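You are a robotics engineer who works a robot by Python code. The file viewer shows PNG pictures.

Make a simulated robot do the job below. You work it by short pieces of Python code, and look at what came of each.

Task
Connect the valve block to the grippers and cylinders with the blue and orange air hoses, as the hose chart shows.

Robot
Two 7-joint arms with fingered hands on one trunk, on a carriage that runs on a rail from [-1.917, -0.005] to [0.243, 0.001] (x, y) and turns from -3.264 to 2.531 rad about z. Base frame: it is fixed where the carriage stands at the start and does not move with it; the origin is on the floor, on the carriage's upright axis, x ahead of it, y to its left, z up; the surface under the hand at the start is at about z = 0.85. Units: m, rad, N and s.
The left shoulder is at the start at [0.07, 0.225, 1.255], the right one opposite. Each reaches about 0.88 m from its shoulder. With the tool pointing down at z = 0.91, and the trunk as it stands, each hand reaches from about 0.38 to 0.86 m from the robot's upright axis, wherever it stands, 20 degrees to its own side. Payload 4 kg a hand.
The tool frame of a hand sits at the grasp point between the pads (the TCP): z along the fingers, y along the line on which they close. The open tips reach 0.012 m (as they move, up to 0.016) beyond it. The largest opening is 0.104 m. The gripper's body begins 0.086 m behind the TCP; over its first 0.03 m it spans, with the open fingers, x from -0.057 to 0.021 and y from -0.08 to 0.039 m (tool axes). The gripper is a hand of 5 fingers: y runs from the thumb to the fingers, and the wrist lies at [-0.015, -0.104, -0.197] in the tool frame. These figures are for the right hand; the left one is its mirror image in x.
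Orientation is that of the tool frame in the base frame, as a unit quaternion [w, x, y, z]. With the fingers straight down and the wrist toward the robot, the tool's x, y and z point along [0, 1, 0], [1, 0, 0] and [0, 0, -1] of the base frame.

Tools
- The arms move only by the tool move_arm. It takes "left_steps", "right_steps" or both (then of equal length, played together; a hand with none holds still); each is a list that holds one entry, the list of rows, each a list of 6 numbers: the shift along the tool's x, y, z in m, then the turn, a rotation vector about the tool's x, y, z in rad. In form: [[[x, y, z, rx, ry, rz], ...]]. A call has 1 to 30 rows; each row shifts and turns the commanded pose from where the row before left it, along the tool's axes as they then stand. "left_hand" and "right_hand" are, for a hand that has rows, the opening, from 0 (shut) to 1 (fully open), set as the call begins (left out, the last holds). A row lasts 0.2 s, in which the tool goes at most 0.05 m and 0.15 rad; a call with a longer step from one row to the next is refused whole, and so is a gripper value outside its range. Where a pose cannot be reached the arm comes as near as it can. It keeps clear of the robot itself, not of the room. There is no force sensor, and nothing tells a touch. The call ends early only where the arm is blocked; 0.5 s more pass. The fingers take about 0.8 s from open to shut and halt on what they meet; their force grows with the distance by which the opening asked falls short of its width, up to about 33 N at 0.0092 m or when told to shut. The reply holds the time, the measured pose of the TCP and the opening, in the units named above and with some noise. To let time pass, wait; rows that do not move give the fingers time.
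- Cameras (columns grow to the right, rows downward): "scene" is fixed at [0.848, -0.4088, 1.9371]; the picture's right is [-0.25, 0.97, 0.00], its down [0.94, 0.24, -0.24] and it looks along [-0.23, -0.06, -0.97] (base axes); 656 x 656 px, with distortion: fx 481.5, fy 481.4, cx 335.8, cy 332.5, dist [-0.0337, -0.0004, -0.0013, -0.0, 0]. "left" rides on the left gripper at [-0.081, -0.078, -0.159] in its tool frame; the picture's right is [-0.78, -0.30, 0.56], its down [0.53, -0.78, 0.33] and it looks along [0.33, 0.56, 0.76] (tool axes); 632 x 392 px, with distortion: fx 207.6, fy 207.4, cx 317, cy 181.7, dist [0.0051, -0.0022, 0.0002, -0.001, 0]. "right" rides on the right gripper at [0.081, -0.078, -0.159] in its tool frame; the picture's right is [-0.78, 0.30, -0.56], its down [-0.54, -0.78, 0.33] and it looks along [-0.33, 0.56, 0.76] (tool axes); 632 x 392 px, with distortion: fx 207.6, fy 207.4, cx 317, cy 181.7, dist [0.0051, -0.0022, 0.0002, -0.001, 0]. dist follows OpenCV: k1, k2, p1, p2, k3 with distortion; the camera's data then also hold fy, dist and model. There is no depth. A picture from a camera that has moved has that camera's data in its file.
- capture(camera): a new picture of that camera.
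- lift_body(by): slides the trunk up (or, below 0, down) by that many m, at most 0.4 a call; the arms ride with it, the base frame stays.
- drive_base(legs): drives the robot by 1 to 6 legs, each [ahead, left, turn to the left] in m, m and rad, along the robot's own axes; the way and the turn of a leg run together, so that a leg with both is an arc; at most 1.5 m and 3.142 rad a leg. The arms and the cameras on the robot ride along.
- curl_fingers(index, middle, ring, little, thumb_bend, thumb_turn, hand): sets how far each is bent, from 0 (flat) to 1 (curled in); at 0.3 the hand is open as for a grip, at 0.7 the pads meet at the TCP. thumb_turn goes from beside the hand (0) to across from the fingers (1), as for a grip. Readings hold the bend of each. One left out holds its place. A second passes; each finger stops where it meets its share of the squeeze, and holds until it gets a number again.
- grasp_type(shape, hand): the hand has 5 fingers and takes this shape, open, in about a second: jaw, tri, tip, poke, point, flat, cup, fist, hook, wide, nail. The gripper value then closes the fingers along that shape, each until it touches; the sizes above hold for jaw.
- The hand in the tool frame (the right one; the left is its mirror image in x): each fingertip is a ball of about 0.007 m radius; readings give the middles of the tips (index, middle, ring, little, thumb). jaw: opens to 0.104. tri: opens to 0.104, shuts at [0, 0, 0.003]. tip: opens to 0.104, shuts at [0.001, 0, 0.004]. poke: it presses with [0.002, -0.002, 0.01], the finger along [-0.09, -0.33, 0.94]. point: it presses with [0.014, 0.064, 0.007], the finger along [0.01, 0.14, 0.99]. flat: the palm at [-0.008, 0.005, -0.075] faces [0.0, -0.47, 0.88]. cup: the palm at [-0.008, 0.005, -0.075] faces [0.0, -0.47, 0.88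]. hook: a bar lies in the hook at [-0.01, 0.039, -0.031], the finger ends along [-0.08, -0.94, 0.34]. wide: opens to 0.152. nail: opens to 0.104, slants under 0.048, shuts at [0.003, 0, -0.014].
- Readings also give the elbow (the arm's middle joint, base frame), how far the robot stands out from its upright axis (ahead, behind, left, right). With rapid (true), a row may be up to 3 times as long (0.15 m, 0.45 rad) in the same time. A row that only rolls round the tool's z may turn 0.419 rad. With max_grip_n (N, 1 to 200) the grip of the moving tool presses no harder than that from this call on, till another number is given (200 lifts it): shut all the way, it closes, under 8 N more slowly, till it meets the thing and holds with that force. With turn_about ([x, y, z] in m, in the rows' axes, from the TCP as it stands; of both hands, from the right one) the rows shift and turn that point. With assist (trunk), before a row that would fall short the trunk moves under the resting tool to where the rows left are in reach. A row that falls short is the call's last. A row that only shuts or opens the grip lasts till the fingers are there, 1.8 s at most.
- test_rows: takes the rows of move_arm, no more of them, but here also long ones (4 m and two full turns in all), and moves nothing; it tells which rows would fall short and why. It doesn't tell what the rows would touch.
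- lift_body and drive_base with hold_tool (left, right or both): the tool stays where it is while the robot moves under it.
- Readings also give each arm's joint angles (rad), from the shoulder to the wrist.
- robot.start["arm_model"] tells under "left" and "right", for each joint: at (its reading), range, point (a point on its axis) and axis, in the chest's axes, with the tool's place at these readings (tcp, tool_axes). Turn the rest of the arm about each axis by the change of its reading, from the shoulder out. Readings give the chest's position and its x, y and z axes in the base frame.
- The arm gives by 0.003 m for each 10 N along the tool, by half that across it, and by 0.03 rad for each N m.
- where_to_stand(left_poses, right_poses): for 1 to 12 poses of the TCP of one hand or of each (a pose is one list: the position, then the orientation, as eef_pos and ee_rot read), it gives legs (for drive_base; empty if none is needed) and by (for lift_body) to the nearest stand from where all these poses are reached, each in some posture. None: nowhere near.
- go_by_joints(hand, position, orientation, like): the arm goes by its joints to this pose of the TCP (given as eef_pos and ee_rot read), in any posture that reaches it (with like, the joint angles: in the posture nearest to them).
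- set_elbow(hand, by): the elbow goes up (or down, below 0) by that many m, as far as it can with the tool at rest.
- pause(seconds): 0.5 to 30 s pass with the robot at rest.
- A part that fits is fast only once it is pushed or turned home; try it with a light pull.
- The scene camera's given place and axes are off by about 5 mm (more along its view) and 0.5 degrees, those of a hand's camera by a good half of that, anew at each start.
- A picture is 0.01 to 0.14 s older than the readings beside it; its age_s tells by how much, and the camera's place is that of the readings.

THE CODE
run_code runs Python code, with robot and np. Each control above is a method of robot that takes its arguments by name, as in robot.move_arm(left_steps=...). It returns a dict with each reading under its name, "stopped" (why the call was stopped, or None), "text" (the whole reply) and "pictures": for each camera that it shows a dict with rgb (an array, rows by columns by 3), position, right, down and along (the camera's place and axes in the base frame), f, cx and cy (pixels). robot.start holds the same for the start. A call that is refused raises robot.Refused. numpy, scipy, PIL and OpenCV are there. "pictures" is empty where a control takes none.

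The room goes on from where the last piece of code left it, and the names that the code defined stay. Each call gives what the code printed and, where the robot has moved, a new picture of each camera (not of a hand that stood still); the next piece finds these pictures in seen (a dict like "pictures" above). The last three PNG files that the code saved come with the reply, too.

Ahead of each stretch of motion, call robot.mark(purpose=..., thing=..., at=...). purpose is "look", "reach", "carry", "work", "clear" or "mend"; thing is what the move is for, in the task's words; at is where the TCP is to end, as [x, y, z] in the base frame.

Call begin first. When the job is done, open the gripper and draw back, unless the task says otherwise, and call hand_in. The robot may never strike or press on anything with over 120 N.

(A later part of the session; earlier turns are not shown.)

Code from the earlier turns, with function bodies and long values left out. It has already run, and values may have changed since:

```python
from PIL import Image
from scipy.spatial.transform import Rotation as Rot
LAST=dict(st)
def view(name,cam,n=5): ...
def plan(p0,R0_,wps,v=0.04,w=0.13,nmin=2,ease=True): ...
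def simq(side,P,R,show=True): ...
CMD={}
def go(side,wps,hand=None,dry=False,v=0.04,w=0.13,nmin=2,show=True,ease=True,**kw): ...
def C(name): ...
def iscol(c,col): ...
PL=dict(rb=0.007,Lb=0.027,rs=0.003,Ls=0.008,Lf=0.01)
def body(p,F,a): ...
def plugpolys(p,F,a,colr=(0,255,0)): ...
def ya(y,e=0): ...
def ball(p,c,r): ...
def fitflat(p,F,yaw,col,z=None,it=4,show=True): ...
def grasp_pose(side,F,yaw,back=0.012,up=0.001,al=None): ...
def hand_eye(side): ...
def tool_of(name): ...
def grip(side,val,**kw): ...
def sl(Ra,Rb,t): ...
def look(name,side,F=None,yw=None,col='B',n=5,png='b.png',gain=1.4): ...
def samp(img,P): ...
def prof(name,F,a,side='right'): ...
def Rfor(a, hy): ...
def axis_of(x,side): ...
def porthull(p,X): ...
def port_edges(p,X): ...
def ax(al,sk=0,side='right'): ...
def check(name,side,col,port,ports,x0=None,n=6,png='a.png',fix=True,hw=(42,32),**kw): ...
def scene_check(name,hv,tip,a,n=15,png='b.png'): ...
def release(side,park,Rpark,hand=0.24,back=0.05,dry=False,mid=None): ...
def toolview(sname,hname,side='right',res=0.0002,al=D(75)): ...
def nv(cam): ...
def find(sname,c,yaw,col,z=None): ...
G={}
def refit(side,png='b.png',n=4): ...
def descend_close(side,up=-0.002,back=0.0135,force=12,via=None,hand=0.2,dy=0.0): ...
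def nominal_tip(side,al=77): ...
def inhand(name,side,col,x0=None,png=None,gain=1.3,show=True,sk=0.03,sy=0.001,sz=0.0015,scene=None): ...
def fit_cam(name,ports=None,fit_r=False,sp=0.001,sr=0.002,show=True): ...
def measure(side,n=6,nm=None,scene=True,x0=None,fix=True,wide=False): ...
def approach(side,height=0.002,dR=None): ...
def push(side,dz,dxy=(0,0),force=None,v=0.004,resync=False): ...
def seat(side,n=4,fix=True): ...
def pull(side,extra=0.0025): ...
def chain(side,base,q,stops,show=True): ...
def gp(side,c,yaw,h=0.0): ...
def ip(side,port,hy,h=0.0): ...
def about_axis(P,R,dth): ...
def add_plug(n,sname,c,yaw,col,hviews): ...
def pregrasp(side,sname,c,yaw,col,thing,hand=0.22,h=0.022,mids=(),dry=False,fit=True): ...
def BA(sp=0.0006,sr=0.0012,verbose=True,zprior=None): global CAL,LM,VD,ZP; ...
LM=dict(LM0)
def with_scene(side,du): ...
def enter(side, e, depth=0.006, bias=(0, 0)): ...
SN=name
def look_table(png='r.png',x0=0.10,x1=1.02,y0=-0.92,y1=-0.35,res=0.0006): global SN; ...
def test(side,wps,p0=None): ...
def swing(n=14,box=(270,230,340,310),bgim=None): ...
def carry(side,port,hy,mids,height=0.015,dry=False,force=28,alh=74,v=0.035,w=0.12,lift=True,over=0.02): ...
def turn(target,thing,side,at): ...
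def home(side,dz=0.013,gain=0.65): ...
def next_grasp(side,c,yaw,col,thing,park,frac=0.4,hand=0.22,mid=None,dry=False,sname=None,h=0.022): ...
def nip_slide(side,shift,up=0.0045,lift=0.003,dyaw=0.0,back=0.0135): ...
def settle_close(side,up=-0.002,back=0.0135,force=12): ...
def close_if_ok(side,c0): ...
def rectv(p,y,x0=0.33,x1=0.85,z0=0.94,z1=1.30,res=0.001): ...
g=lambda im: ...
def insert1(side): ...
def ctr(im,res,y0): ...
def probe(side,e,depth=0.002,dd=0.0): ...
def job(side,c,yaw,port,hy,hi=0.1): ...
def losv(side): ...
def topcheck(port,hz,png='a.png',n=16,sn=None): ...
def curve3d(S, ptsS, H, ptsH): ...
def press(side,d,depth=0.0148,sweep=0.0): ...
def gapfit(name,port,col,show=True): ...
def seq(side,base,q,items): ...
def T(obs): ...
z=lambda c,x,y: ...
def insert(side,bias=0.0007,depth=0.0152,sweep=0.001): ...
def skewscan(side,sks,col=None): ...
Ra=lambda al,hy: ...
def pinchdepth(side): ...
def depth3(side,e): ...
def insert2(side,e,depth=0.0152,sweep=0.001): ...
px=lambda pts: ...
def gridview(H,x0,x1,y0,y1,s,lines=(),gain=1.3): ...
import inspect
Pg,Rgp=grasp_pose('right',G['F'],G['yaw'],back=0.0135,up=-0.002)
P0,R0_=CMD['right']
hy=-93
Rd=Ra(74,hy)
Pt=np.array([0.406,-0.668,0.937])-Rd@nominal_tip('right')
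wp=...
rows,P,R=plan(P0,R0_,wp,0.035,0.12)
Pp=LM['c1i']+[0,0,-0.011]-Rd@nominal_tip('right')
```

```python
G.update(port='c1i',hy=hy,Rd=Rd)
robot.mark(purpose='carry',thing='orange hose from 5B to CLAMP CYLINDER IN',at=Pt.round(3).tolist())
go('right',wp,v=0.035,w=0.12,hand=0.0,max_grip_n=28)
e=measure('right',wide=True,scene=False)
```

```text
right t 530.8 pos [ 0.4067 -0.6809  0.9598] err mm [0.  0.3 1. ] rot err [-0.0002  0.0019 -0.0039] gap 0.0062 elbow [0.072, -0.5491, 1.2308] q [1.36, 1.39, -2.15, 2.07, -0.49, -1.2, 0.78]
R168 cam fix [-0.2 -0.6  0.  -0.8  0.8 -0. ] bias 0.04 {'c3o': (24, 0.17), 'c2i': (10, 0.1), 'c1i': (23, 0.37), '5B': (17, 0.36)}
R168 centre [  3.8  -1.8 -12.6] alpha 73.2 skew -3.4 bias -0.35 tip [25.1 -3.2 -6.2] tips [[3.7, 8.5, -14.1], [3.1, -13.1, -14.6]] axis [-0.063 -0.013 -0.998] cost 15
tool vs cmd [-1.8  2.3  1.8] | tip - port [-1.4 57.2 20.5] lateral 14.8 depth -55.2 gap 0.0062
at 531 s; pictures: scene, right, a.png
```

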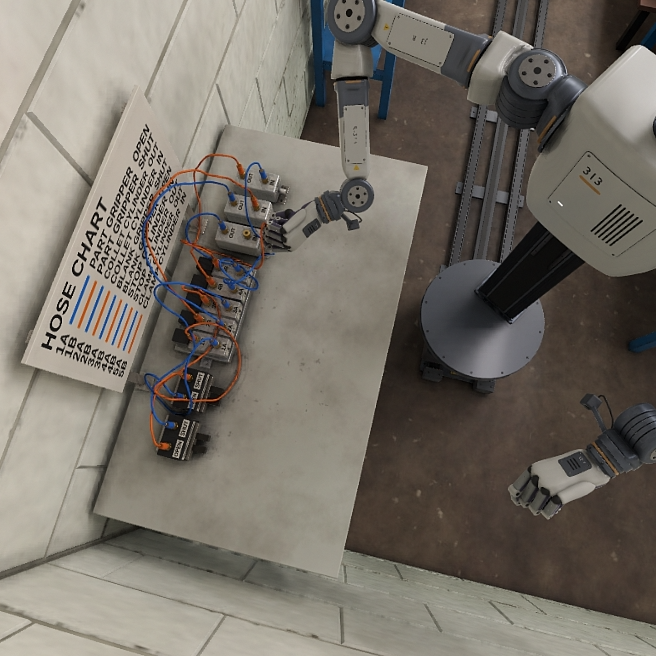

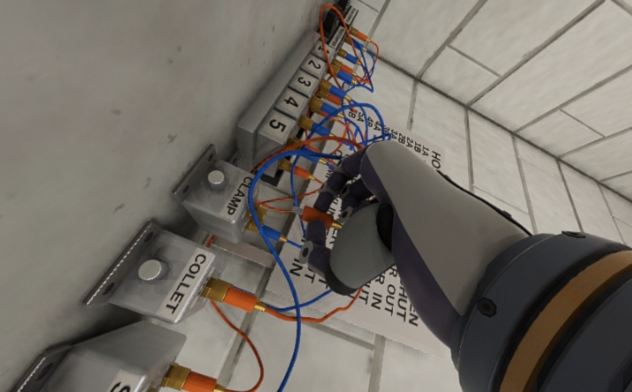

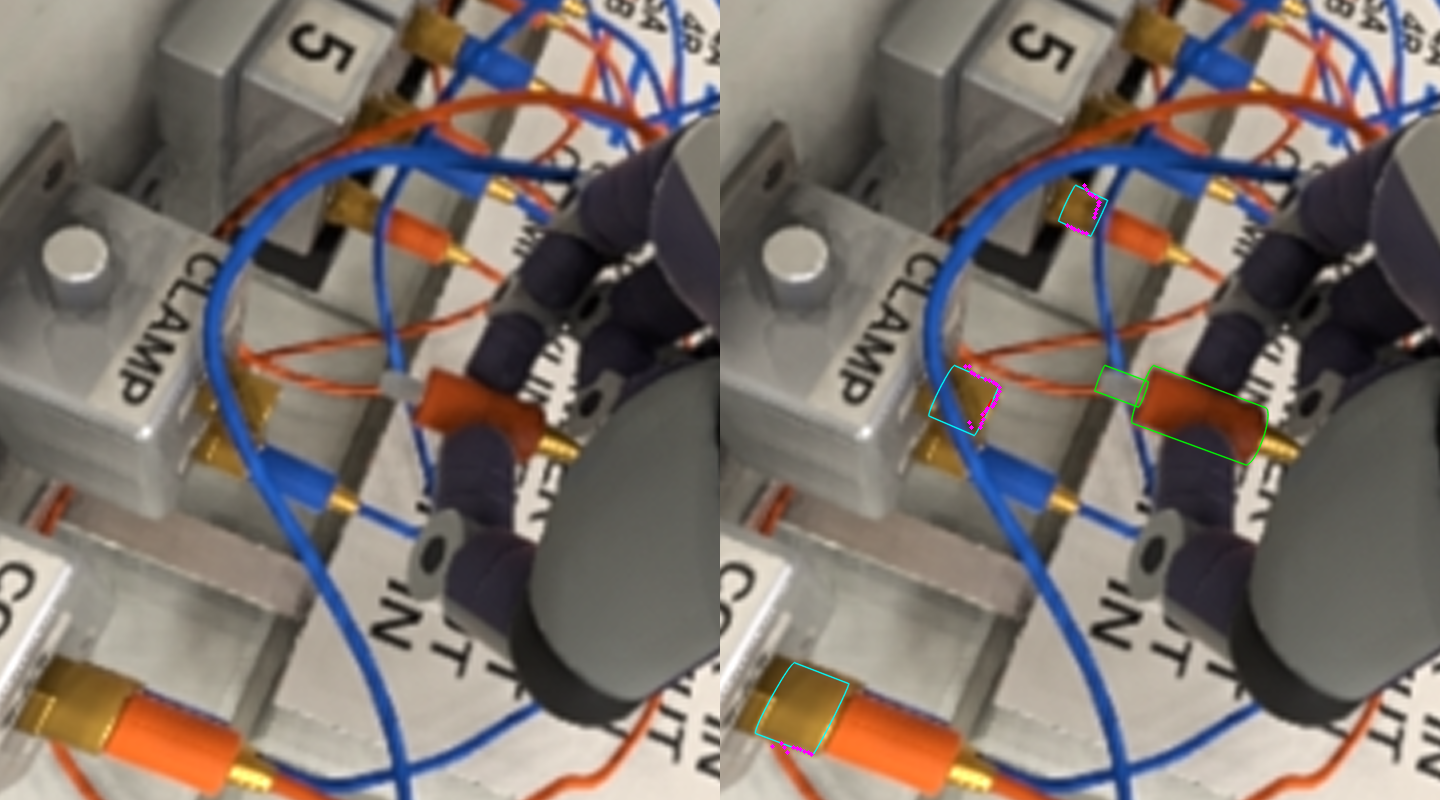

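```python
look_table('r.png',x0=0.25,x1=0.65,y0=-0.92,y1=-0.58,res=0.00035)
print(pinchdepth('right'))
H=C(G['view']); Image.fromarray(gridview(H,220,420,100,330,5)).save('a.png')
S=C(SN); Image.fromarray(gridview(S,205,315,190,310,9,gain=1.4)).save('b.png')
```

```text
pinch depth -56.7 lat 16.3, centre depth -55.1
(np.float64(-0.056723751479053945), np.float64(-0.055115593688372225))
at 531 s; pictures: r.png, a.png, b.png
```

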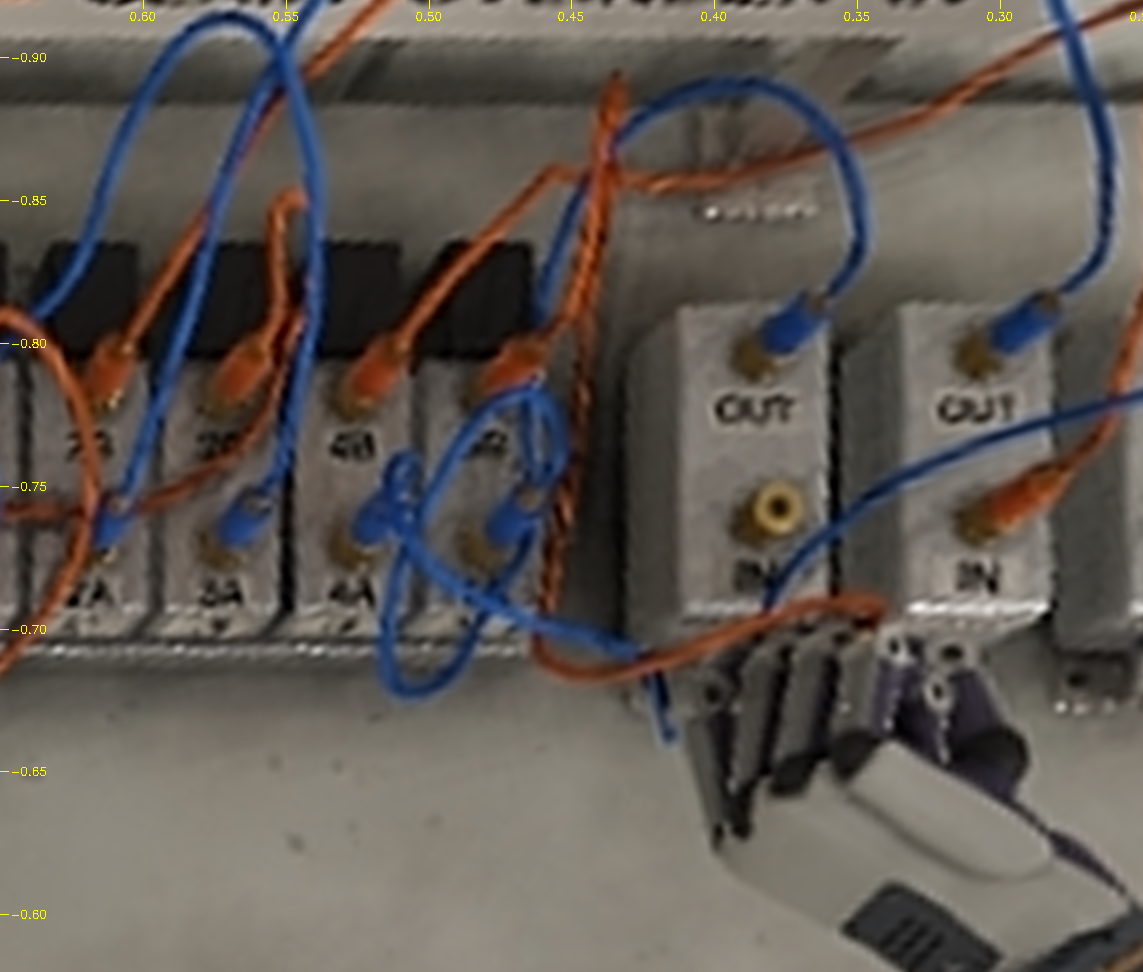

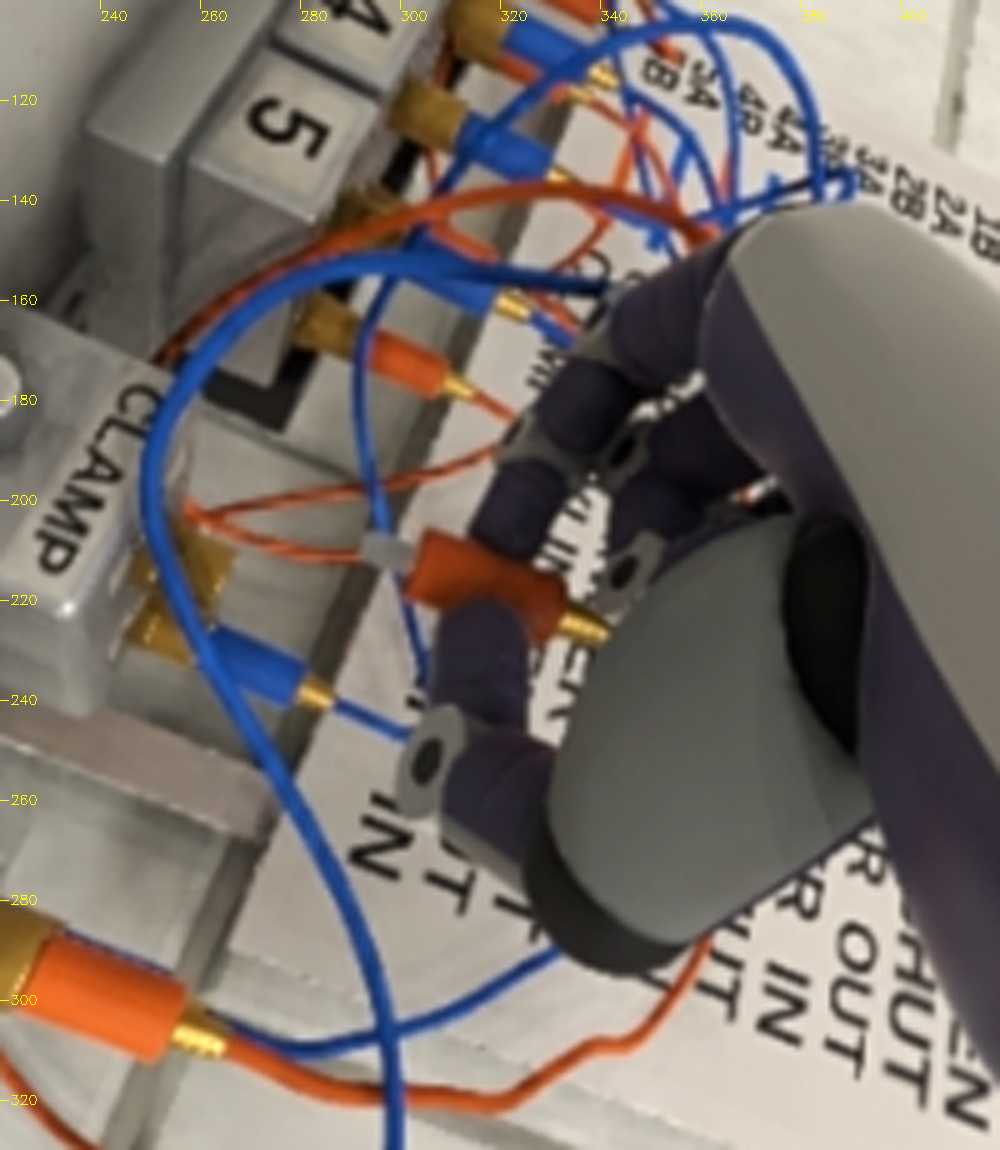

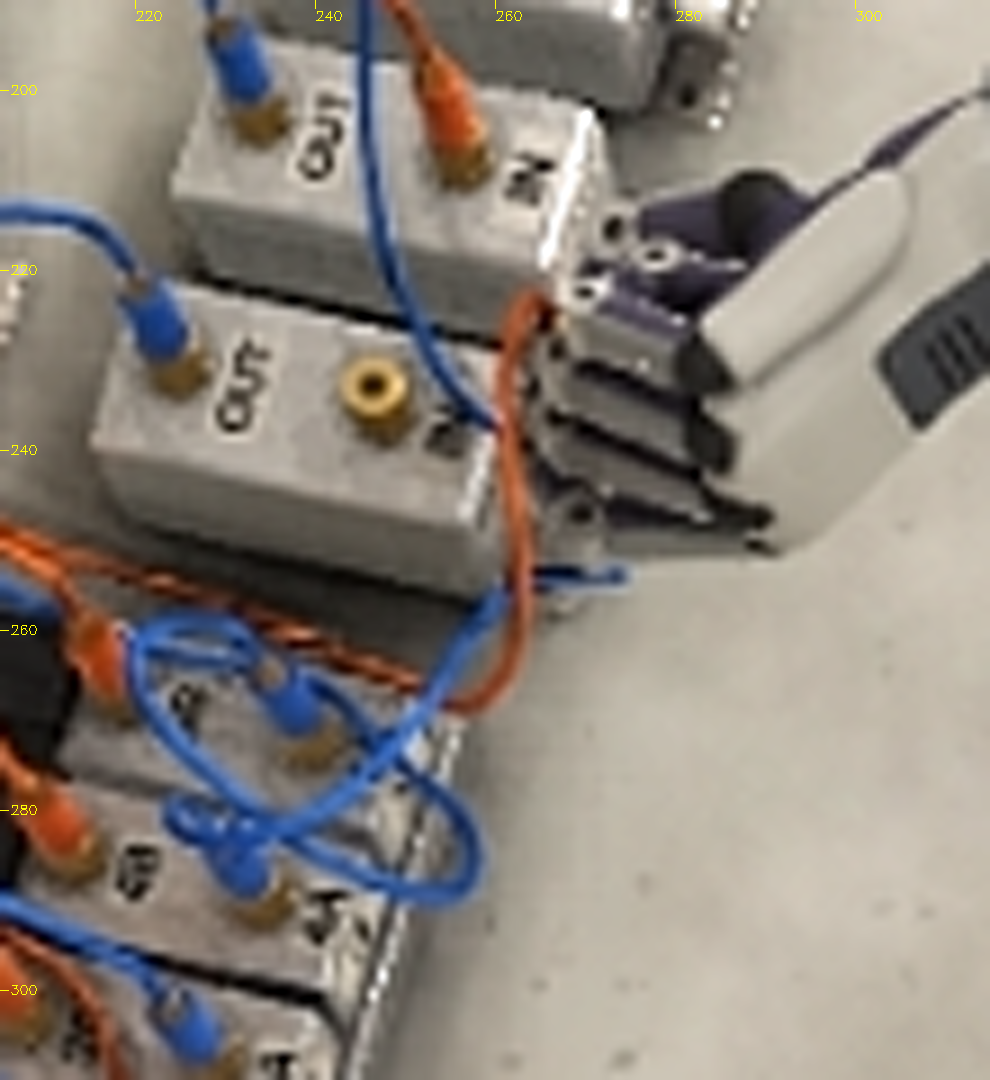

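```python
ptsH=[(299,325),(297,305),(290,282),(279,262),(268,243),(258,225),(252,208),(250,196),(253,183),(262,170),(275,158),(290,153),(303,153),(320,156),(340,158),(365,143),(385,137)]
curve3d(S,[(0.27,-0.777),(0.30,-0.768),(0.33,-0.757),(0.35,-0.743),(0.36,-0.735),(0.372,-0.724),(0.38,-0.712),(0.415,-0.662),(0.42,-0.68),(0.43,-0.692),(0.46,-0.702),(0.49,-0.716)],H,ptsH)
t_,R_=tool_of(G['view']); print((H['tips']@R_.T+t_).round(4)); print(PL, H['position'])
e=measure('right',nm=G['view'],wide=False,scene=True,x0=G['x'])
```

```text
(0.27, -0.777) [[0.338, -0.732, 0.985]]
(0.3, -0.768) [[0.356, -0.73, 0.969]]
(0.33, -0.757) [[0.373, -0.727, 0.946]]
(0.35, -0.743) [[0.383, -0.72, 0.929]]
(0.36, -0.735) [[0.389, -0.715, 0.921]]
(0.372, -0.724) [[0.396, -0.708, 0.911]]
(0.38, -0.712) [[0.401, -0.698, 0.905]]
(0.415, -0.662) [[0.441, -0.646, 0.922], [0.441, -0.646, 0.924], [0.457, -0.636, 0.964]]
(0.42, -0.68) [[0.44, -0.667, 0.907], [0.458, -0.654, 0.955], [0.459, -0.654, 0.957]]
(0.43, -0.692) [[0.449, -0.678, 0.907], [0.465, -0.667, 0.949], [0.466, -0.666, 0.951], [0.471, -0.663, 0.964]]
(0.46, -0.702) [[0.505, -0.667, 0.983]]
(0.49, -0.716) [[0.538, -0.672, 1.006]]
[[ 0.4141 -0.6649  0.961 ]
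 [ 0.4055 -0.6251  0.9859]
 [ 0.4031 -0.6218  1.0032]
 [ 0.4032 -0.6206  1.0152]
 [ 0.3926 -0.6634  0.9617]]
{'rb': 0.0063, 'Lb': 0.0255, 'rs': 0.0028, 'Ls': 0.0095, 'Lf': 0.01} [ 0.33937541 -0.50487966  0.9288063 ]
R168 cam fix [-0.2 -1.   0.  -0.8  0.8  0. ] bias 0.03 {'c3o': (24, 0.22), 'c2i': (9, 0.11), 'c1i': (24, 0.21), '5B': (17, 0.39)}
R168 centre [  3.9  -1.9 -12.7] alpha 73.1 skew -3.3 bias -0.35 tip [25.1 -3.2 -6.2] tips [[3.7, 8.5, -14.1], [3.1, -13.1, -14.6]] axis [-0.061 -0.015 -0.998] cost 15
tool vs cmd [-1.8  2.3  1.9] | tip - port [-1.4 57.2 20.6] lateral 14.8 depth -55.3 gap 0.0062
at 531 s; pictures: a.png
```

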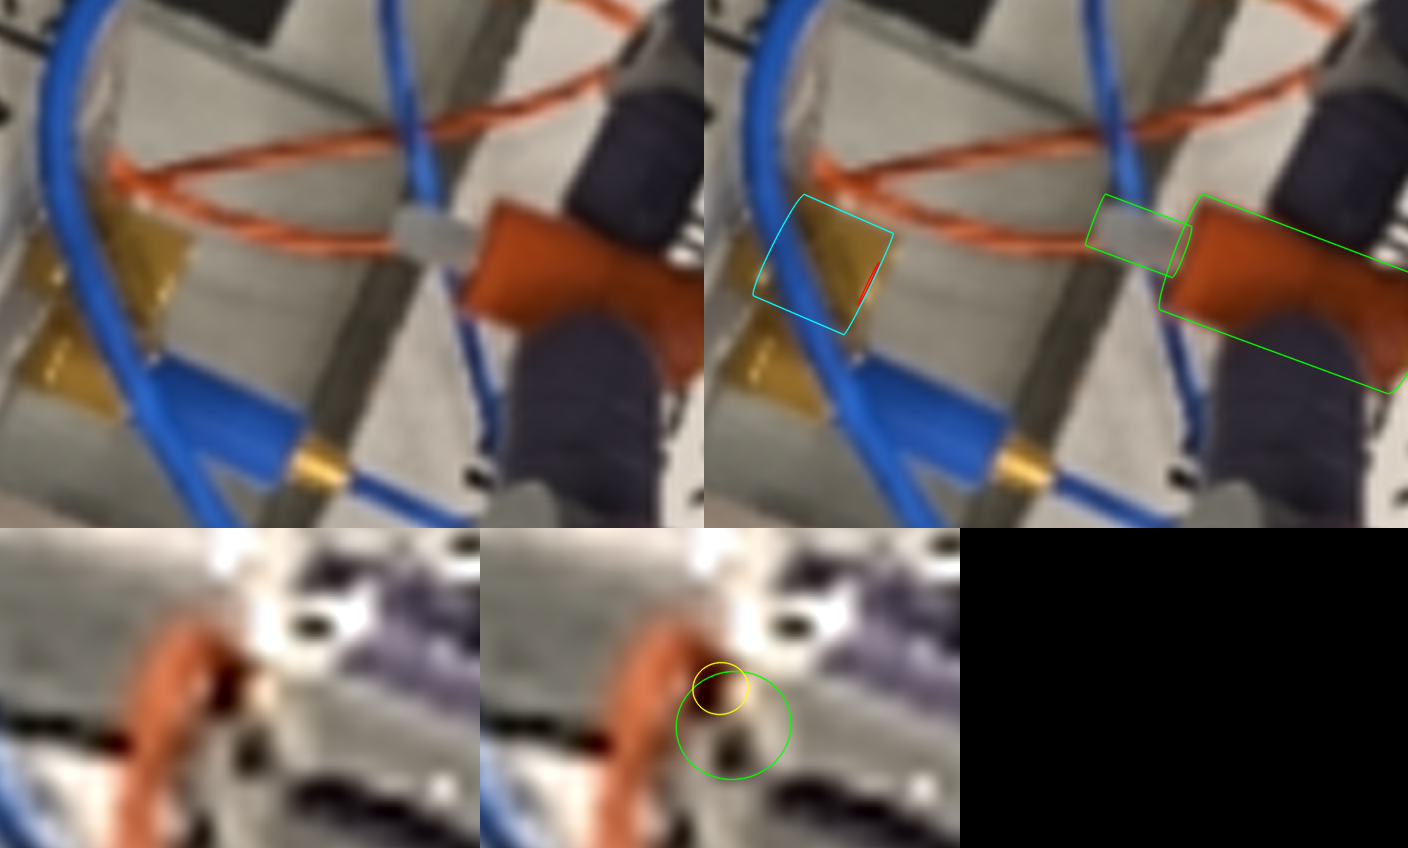

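```python
t_,R_=tool_of(G['view']); ab=R_@G['a']
rv=np.cross(ab,[0,0,-1.]); Rn=Rot.from_rotvec(rv*0.8).as_matrix()@R_
CMD['right']=(t_,R_)
Pt=LM['c1i']+[0,0,0.004]-Rn@G['tip']
robot.mark(purpose='carry',thing='orange hose from 5B to CLAMP CYLINDER IN',at=Pt.round(3).tolist())
go('right',[(Pt+[0,0.018,0.008],Rn),(Pt+[0,0.001,0.002],Rn),(Pt,Rn)],v=0.02,nmin=1)
e=measure('right',x0=G['x'],scene=True); pinchdepth('right'); print(depth3('right',e))
```

```text
right t 532.1 pos [ 0.4069 -0.7364  0.9429] err mm [ 1.7  0.  -1.2] rot err [-0.0049  0.001   0.0011] gap 0.0062 elbow [0.0758, -0.5512, 1.2267] q [1.33, 1.37, -2.13, 1.87, -0.56, -1.05, 0.94]
R169 cam fix [ 0.   0.7 -2.  -0.2  1.6 -0.9] bias -0.04 {'c2o': (11, 0.07), 'c2i': (16, 0.06), 'c1o': (16, 0.32), 'c1i': (25, 0.35), '5B': (16, 0.35), '2A': (12, 0.07), 'BS': (9, 0.06)}
R169 centre [  3.8  -1.8 -12.8] alpha 73.4 skew -3.5 bias -0.48 tip [25.1 -3.2 -6.5] tips [[3.7, 8.5, -14.1], [3.1, -13.1, -14.6]] axis [-0.014  0.002 -1.   ] cost 16
tool vs cmd [ 0.2  2.  -2.7] | tip - port [0.3 2.2 1.4] lateral 1.0 depth -2.0 gap 0.0062
pinch depth -3.3 lat 1.4, centre depth -1.8
pinch depth -3.3 lat 1.4, centre depth -1.8
-0.0013804308402333362
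at 532 s; pictures: scene, right, a.png
```

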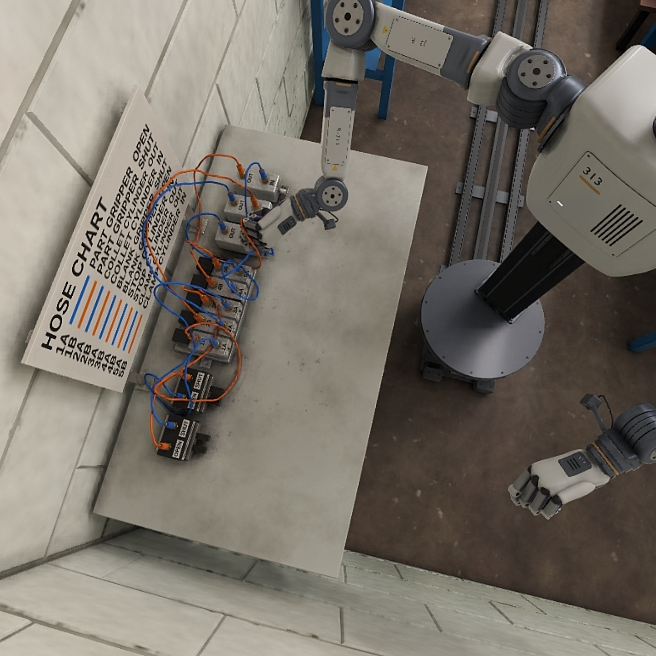

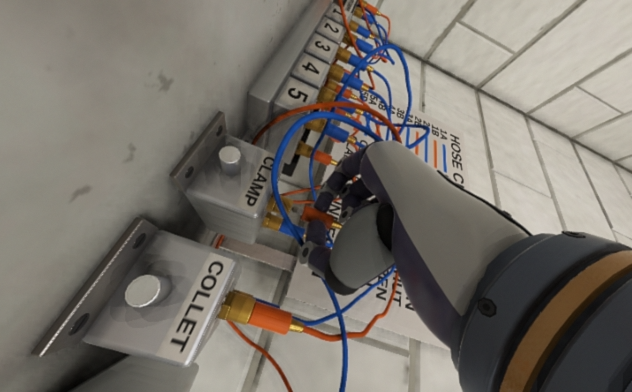

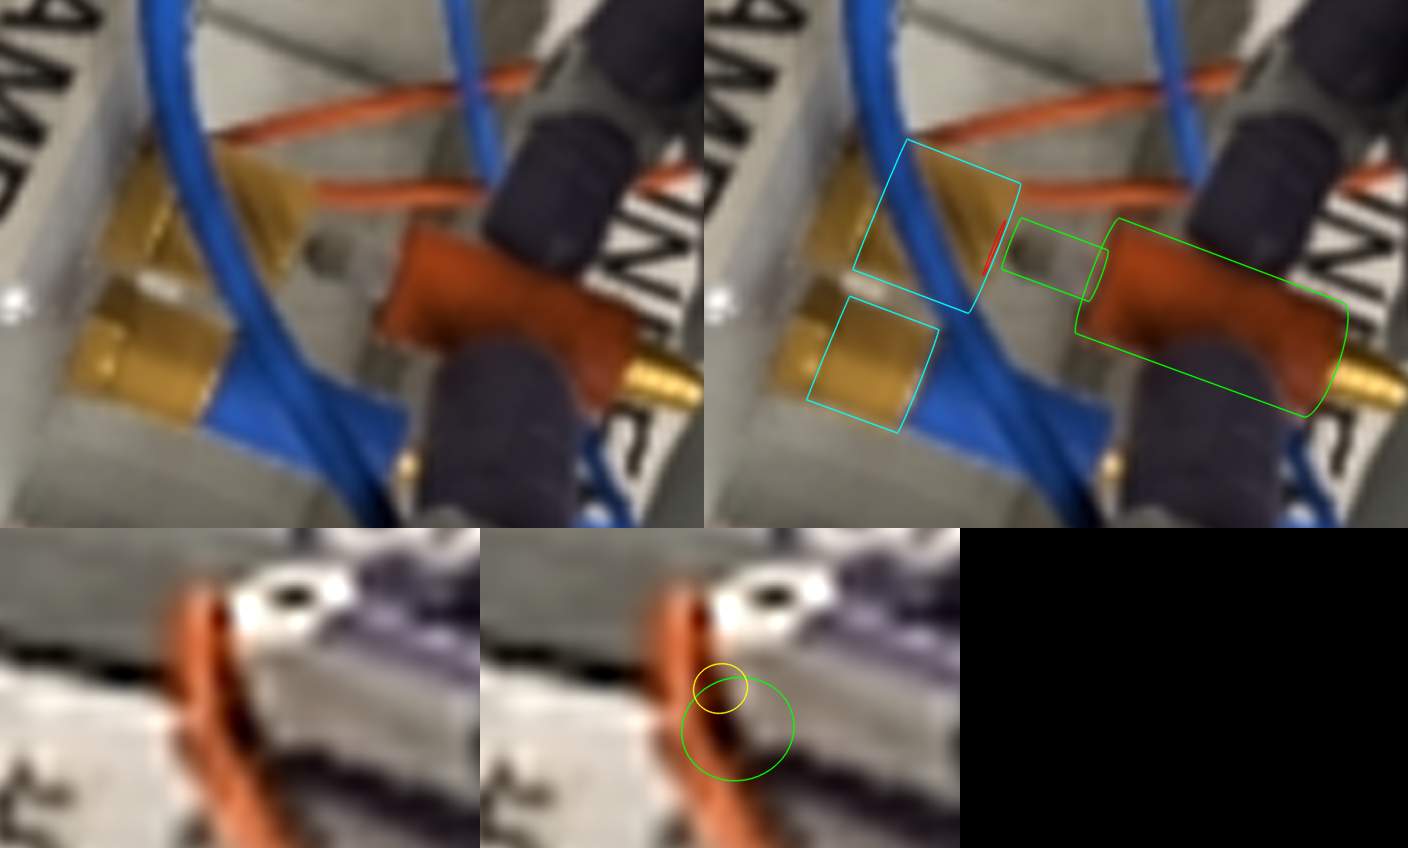

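```python
robot.mark(purpose='work',thing='push the orange plug into CLAMP CYLINDER IN',at=(CMD['right'][0]-[0,0,0.016]).round(3).tolist())
e=probe('right',e,0.0042,dd=-depth3('right',e)); G['e']=e; pinchdepth('right')
```

```text
pinch depth -3.3 lat 1.4, centre depth -1.8
R170 cam fix [ 0.3  3.  -3.7 -0.7  1.5 -0.8] bias -0.21 {'c2i': (21, 0.36), 'c1o': (17, 0.32), 'c1i': (27, 0.35), '5B': (15, 0.49), '5A': (10, 0.37), '3A': (10, 0.58), 'PO': (10, 0.13), 'BS': (11, 0.62)}
R170 centre [  2.3  -1.1 -11.7] alpha 72.7 skew -4.1 bias -0.45 tip [23.5 -2.7 -5.1] tips [[7.8, 9.1, -13.4], [2.4, -12.4, -14.2]] axis [-0.028 -0.01  -1.   ] cost 17
tool vs cmd [0.2 0.2 1.1] | tip - port [ 0.3 -1.1 -1.9] lateral -0.1 depth 1.1 gap 0.0056
pinch depth -1.6 lat 1.3, centre depth 1.1
at 533 s; pictures: scene, right, a.png
```

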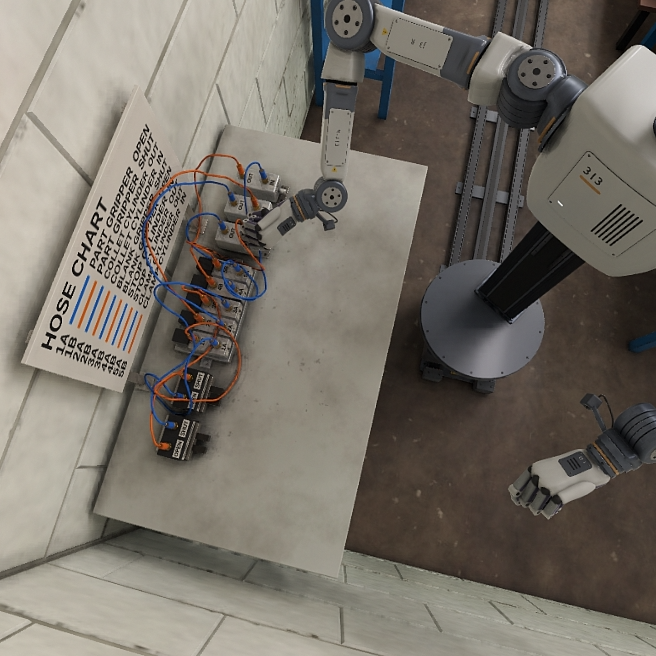

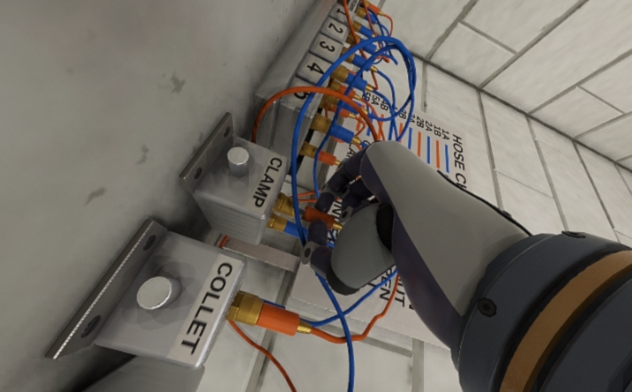

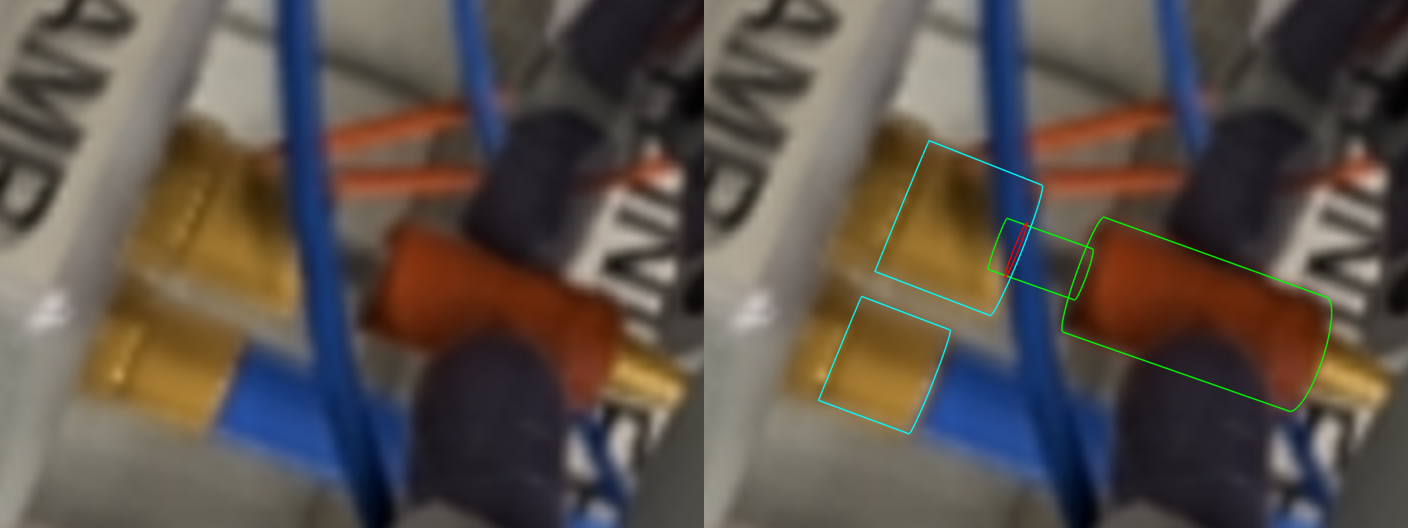

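```python
e=measure('right',x0=G['x'],scene=False,n=8); pinchdepth('right'); print(LAST['t'],LAST['right_fingertips'])
look_table('r.png',x0=0.25,x1=0.65,y0=-0.92,y1=-0.58,res=0.00035)
H=C(G['view']); Image.fromarray(gridview(H,230,400,120,290,6,gain=1.8)).save('b.png')
print([ (k,v) for k,v in LAST.items() if 'right' in k and 'pict' not in k])
```

```text
R171 cam fix [ 0.3  3.8 -3.2 -1.   1.1 -0.7] bias -0.07 {'c2o': (12, 0.12), 'c2i': (21, 0.06), 'c1o': (18, 0.26), 'c1i': (29, 0.31), '5B': (15, 0.43), '5A': (9, 0.24), '3A': (10, 0.39), 'PO': (10, 0.16), 'BS': (10, 0.51)}
R171 centre [  2.5  -1.4 -12.2] alpha 73.6 skew -3.3 bias -0.41 tip [23.8 -2.7 -6. ] tips [[7.8, 9.1, -13.4], [2.4, -12.4, -14.2]] axis [-0.014  0.006 -1.   ] cost 17
tool vs cmd [-0.1 -0.2  1.2] | tip - port [ 0.  -0.5 -1.9] lateral -0.2 depth 0.5 gap 0.0056
pinch depth -1.4 lat 0.8, centre depth 0.7
533.0 [[0.0078, 0.0091, -0.0134], [-0.0095, -0.0023, -0.0587], [-0.0253, -0.005, -0.0664], [-0.0365, -0.005, -0.0709], [0.0024, -0.0124, -0.0142]]
[('right_eef_pos', [0.409, -0.7391, 0.9387]), ('right_ee_rot', [0.426, 0.59, 0.54, -0.422]), ('right_finger_gap', 0.0056), ('right_shape', 'nail'), ('right_bend', [0.75, 1.0, 1.0, 1.0, 0.5, 1.0]), ('right_fingertips', [[0.0078, 0.0091, -0.0134], [-0.0095, -0.0023, -0.0587], [-0.0253, -0.005, -0.0664], [-0.0365, -0.005, -0.0709], [0.0024, -0.0124, -0.0142]]), ('right_joint angles', [1.316, 1.358, -2.124, 1.855, -0.565, -1.051, 0.96]), ('right_elbow', [0.0773, -0.5551, 1.2253]), ("right joints allow a turn about the tool's z of", [3.665, -3.84])]
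at 533 s; pictures: a.png, r.png, b.png
```

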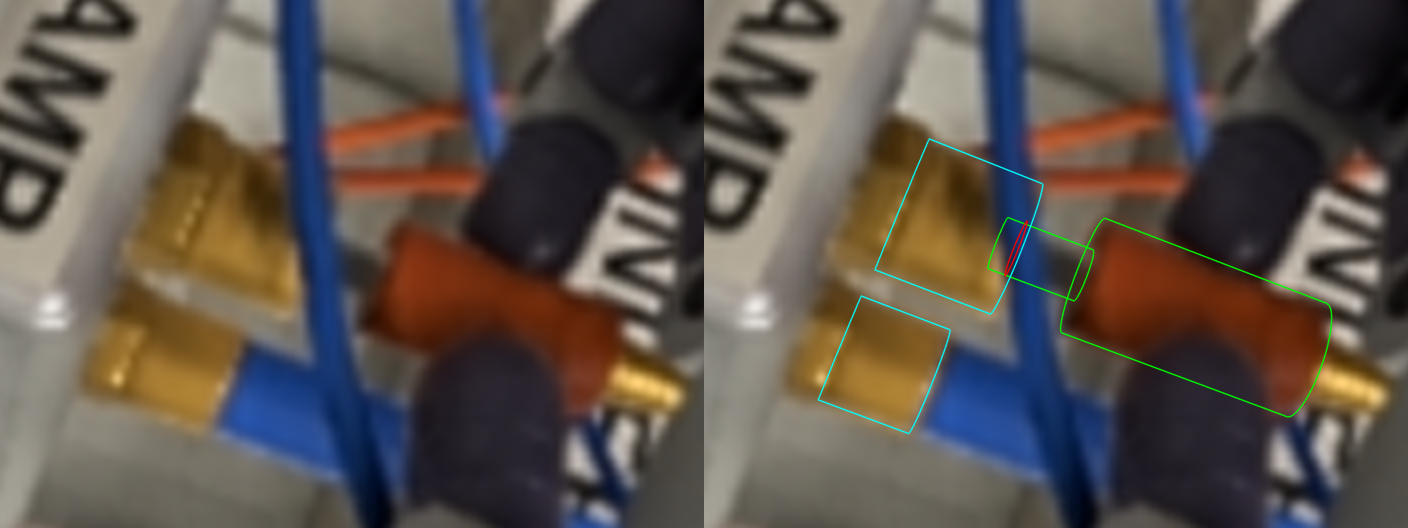

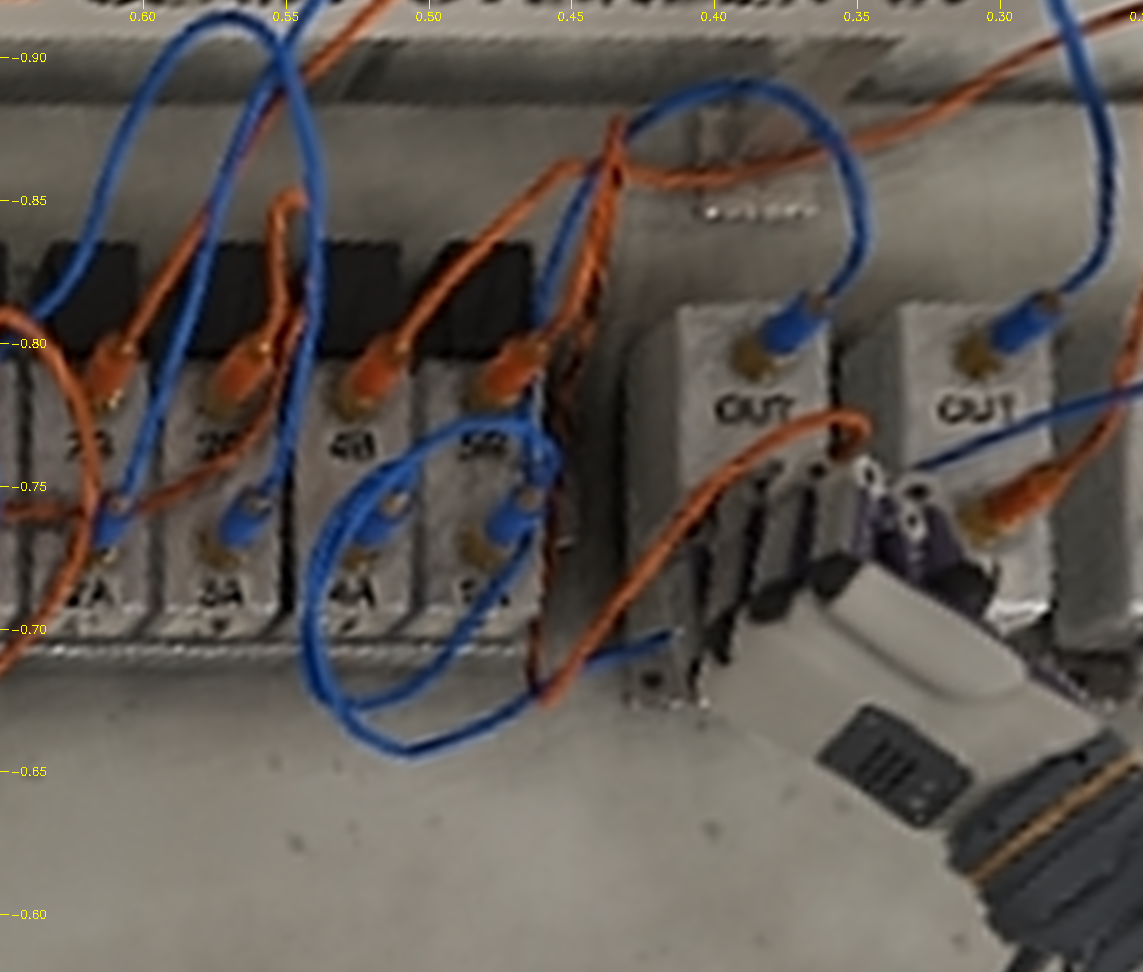

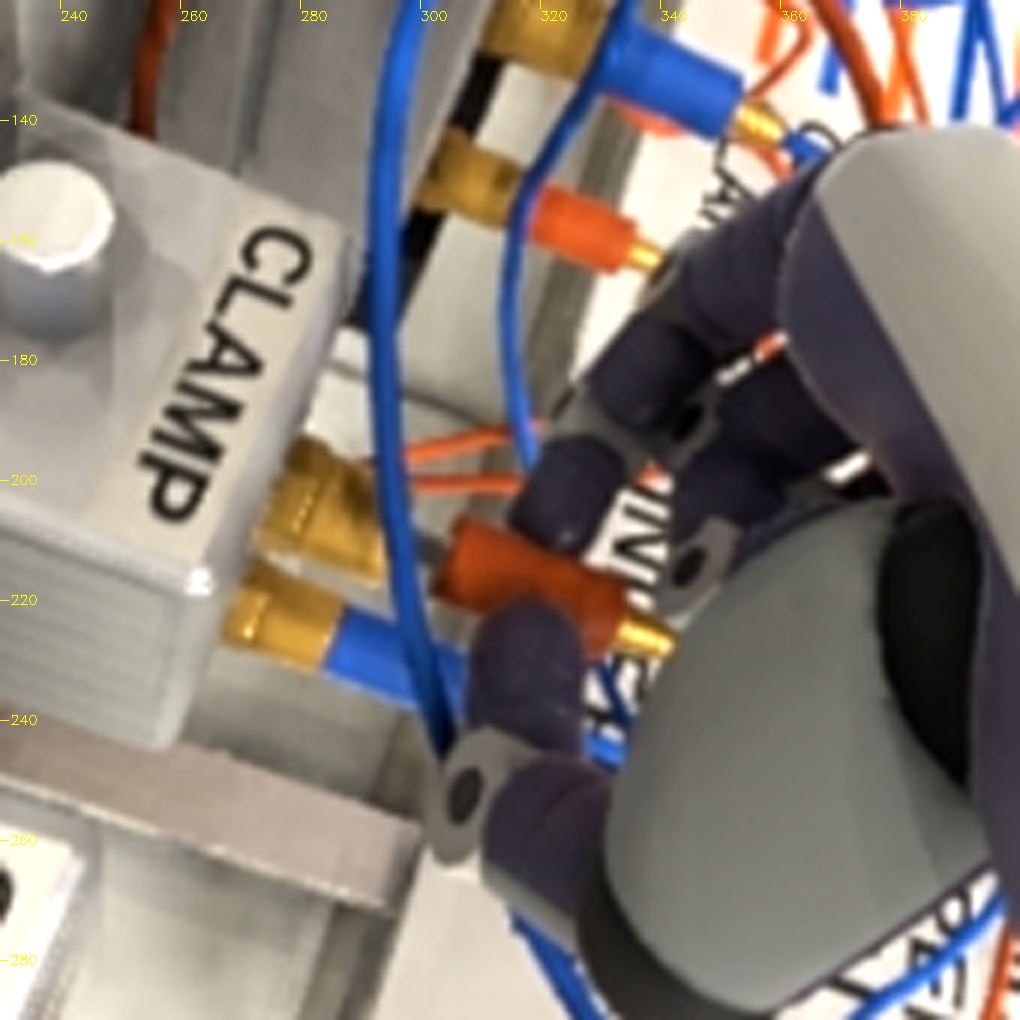

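```python
ok=press('right',(0,0),0.0152,0.001); print(ok, LAST['right_fingertips'])
```

```text
R172 gap at port mm 5.2, side -1.1, lean 3.3 deg tool vs cmd [ 2.3  0.3 11.3] gap 0.0043
not yet home
False [[0.0036, 0.0098, -0.0128], [-0.0095, -0.0023, -0.0587], [-0.0259, -0.0039, -0.0666], [-0.0365, -0.005, -0.0709], [-0.0028, -0.0115, -0.0165]]
at 535 s; pictures: scene, right, a.png
```

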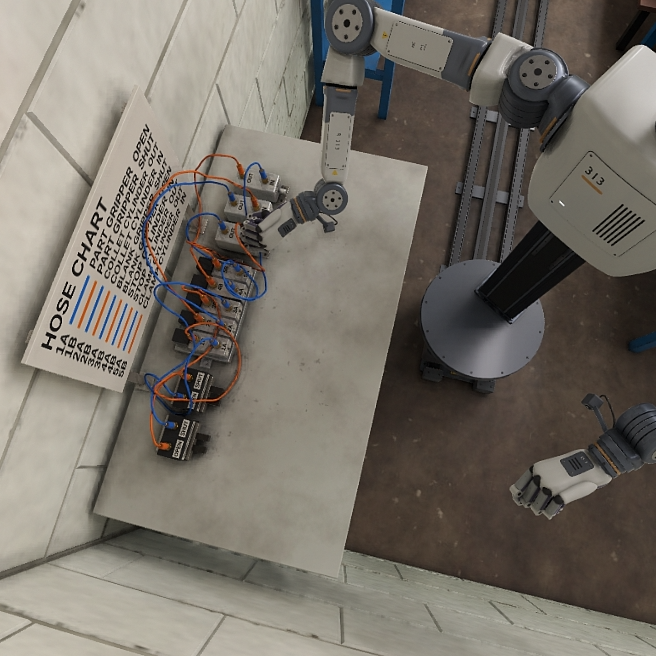

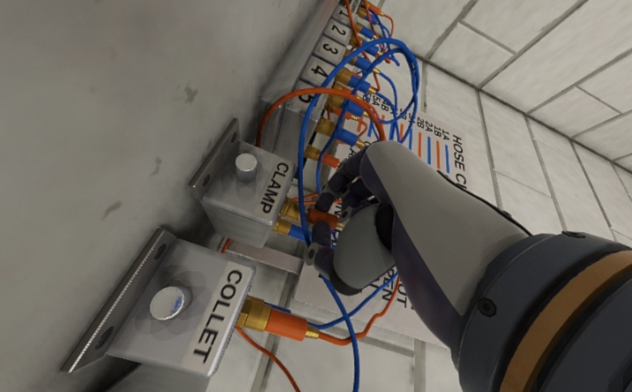

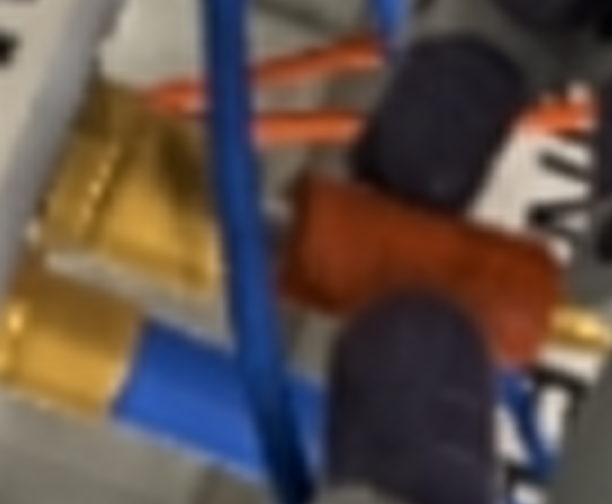

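```python
nm=nv('right'); view(nm,'right',12); Es=fit_cam(nm); H=C(nm); G['view2']=nm
Image.fromarray(gridview(H,240,400,60,330,5,gain=1.8)).save('b.png')
Image.fromarray(gridview(H,275,345,180,250,14,gain=2.0)).save('a.png')
look_table('r.png',x0=0.25,x1=0.60,y0=-0.85,y1=-0.60,res=0.0003)
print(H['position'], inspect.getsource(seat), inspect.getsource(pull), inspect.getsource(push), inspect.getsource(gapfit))
```

```text
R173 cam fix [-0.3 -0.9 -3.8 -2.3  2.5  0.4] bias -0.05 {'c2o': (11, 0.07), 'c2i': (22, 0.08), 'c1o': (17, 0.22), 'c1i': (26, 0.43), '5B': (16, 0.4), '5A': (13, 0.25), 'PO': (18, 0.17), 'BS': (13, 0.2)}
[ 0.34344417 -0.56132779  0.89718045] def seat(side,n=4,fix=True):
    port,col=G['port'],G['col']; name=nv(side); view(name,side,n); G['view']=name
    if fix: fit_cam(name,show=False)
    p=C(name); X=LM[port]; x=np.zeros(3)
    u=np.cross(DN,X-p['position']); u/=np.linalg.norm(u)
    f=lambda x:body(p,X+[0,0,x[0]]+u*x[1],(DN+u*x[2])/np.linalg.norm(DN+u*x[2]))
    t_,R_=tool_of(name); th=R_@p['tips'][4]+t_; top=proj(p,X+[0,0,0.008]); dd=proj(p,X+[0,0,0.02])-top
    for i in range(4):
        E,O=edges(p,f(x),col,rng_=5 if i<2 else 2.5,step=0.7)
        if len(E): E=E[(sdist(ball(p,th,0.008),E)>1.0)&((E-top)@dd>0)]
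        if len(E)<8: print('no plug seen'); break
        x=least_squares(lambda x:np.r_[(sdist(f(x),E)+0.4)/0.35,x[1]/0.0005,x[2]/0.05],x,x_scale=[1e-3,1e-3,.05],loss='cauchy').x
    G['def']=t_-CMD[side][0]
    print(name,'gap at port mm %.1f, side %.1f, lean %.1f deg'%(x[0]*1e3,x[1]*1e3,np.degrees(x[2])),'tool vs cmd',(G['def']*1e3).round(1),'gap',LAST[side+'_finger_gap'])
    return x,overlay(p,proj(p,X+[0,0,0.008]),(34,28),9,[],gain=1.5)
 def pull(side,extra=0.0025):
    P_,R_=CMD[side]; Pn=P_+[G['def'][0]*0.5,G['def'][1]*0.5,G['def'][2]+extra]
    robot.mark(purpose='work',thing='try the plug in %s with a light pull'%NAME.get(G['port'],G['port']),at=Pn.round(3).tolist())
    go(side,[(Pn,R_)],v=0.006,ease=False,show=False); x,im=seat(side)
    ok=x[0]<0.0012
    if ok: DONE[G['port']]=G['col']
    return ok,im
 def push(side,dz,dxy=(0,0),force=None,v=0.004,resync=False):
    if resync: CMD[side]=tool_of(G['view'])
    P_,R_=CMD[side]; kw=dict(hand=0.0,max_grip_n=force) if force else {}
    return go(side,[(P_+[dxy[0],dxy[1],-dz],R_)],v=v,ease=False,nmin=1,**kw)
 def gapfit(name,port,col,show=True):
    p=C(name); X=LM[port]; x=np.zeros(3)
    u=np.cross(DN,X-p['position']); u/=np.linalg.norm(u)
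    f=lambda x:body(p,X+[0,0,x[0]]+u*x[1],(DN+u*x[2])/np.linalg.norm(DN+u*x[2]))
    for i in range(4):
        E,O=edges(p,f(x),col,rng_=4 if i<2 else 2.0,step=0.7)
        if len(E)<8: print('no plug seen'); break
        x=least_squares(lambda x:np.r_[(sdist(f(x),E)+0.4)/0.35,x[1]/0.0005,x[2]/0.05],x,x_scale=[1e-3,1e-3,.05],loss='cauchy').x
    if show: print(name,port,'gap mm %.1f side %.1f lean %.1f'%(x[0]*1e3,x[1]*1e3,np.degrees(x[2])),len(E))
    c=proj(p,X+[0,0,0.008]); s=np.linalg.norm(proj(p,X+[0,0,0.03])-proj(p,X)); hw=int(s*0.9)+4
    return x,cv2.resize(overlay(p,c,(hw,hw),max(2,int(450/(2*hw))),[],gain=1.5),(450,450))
at 535 s; pictures: b.png, a.png, r.png
```

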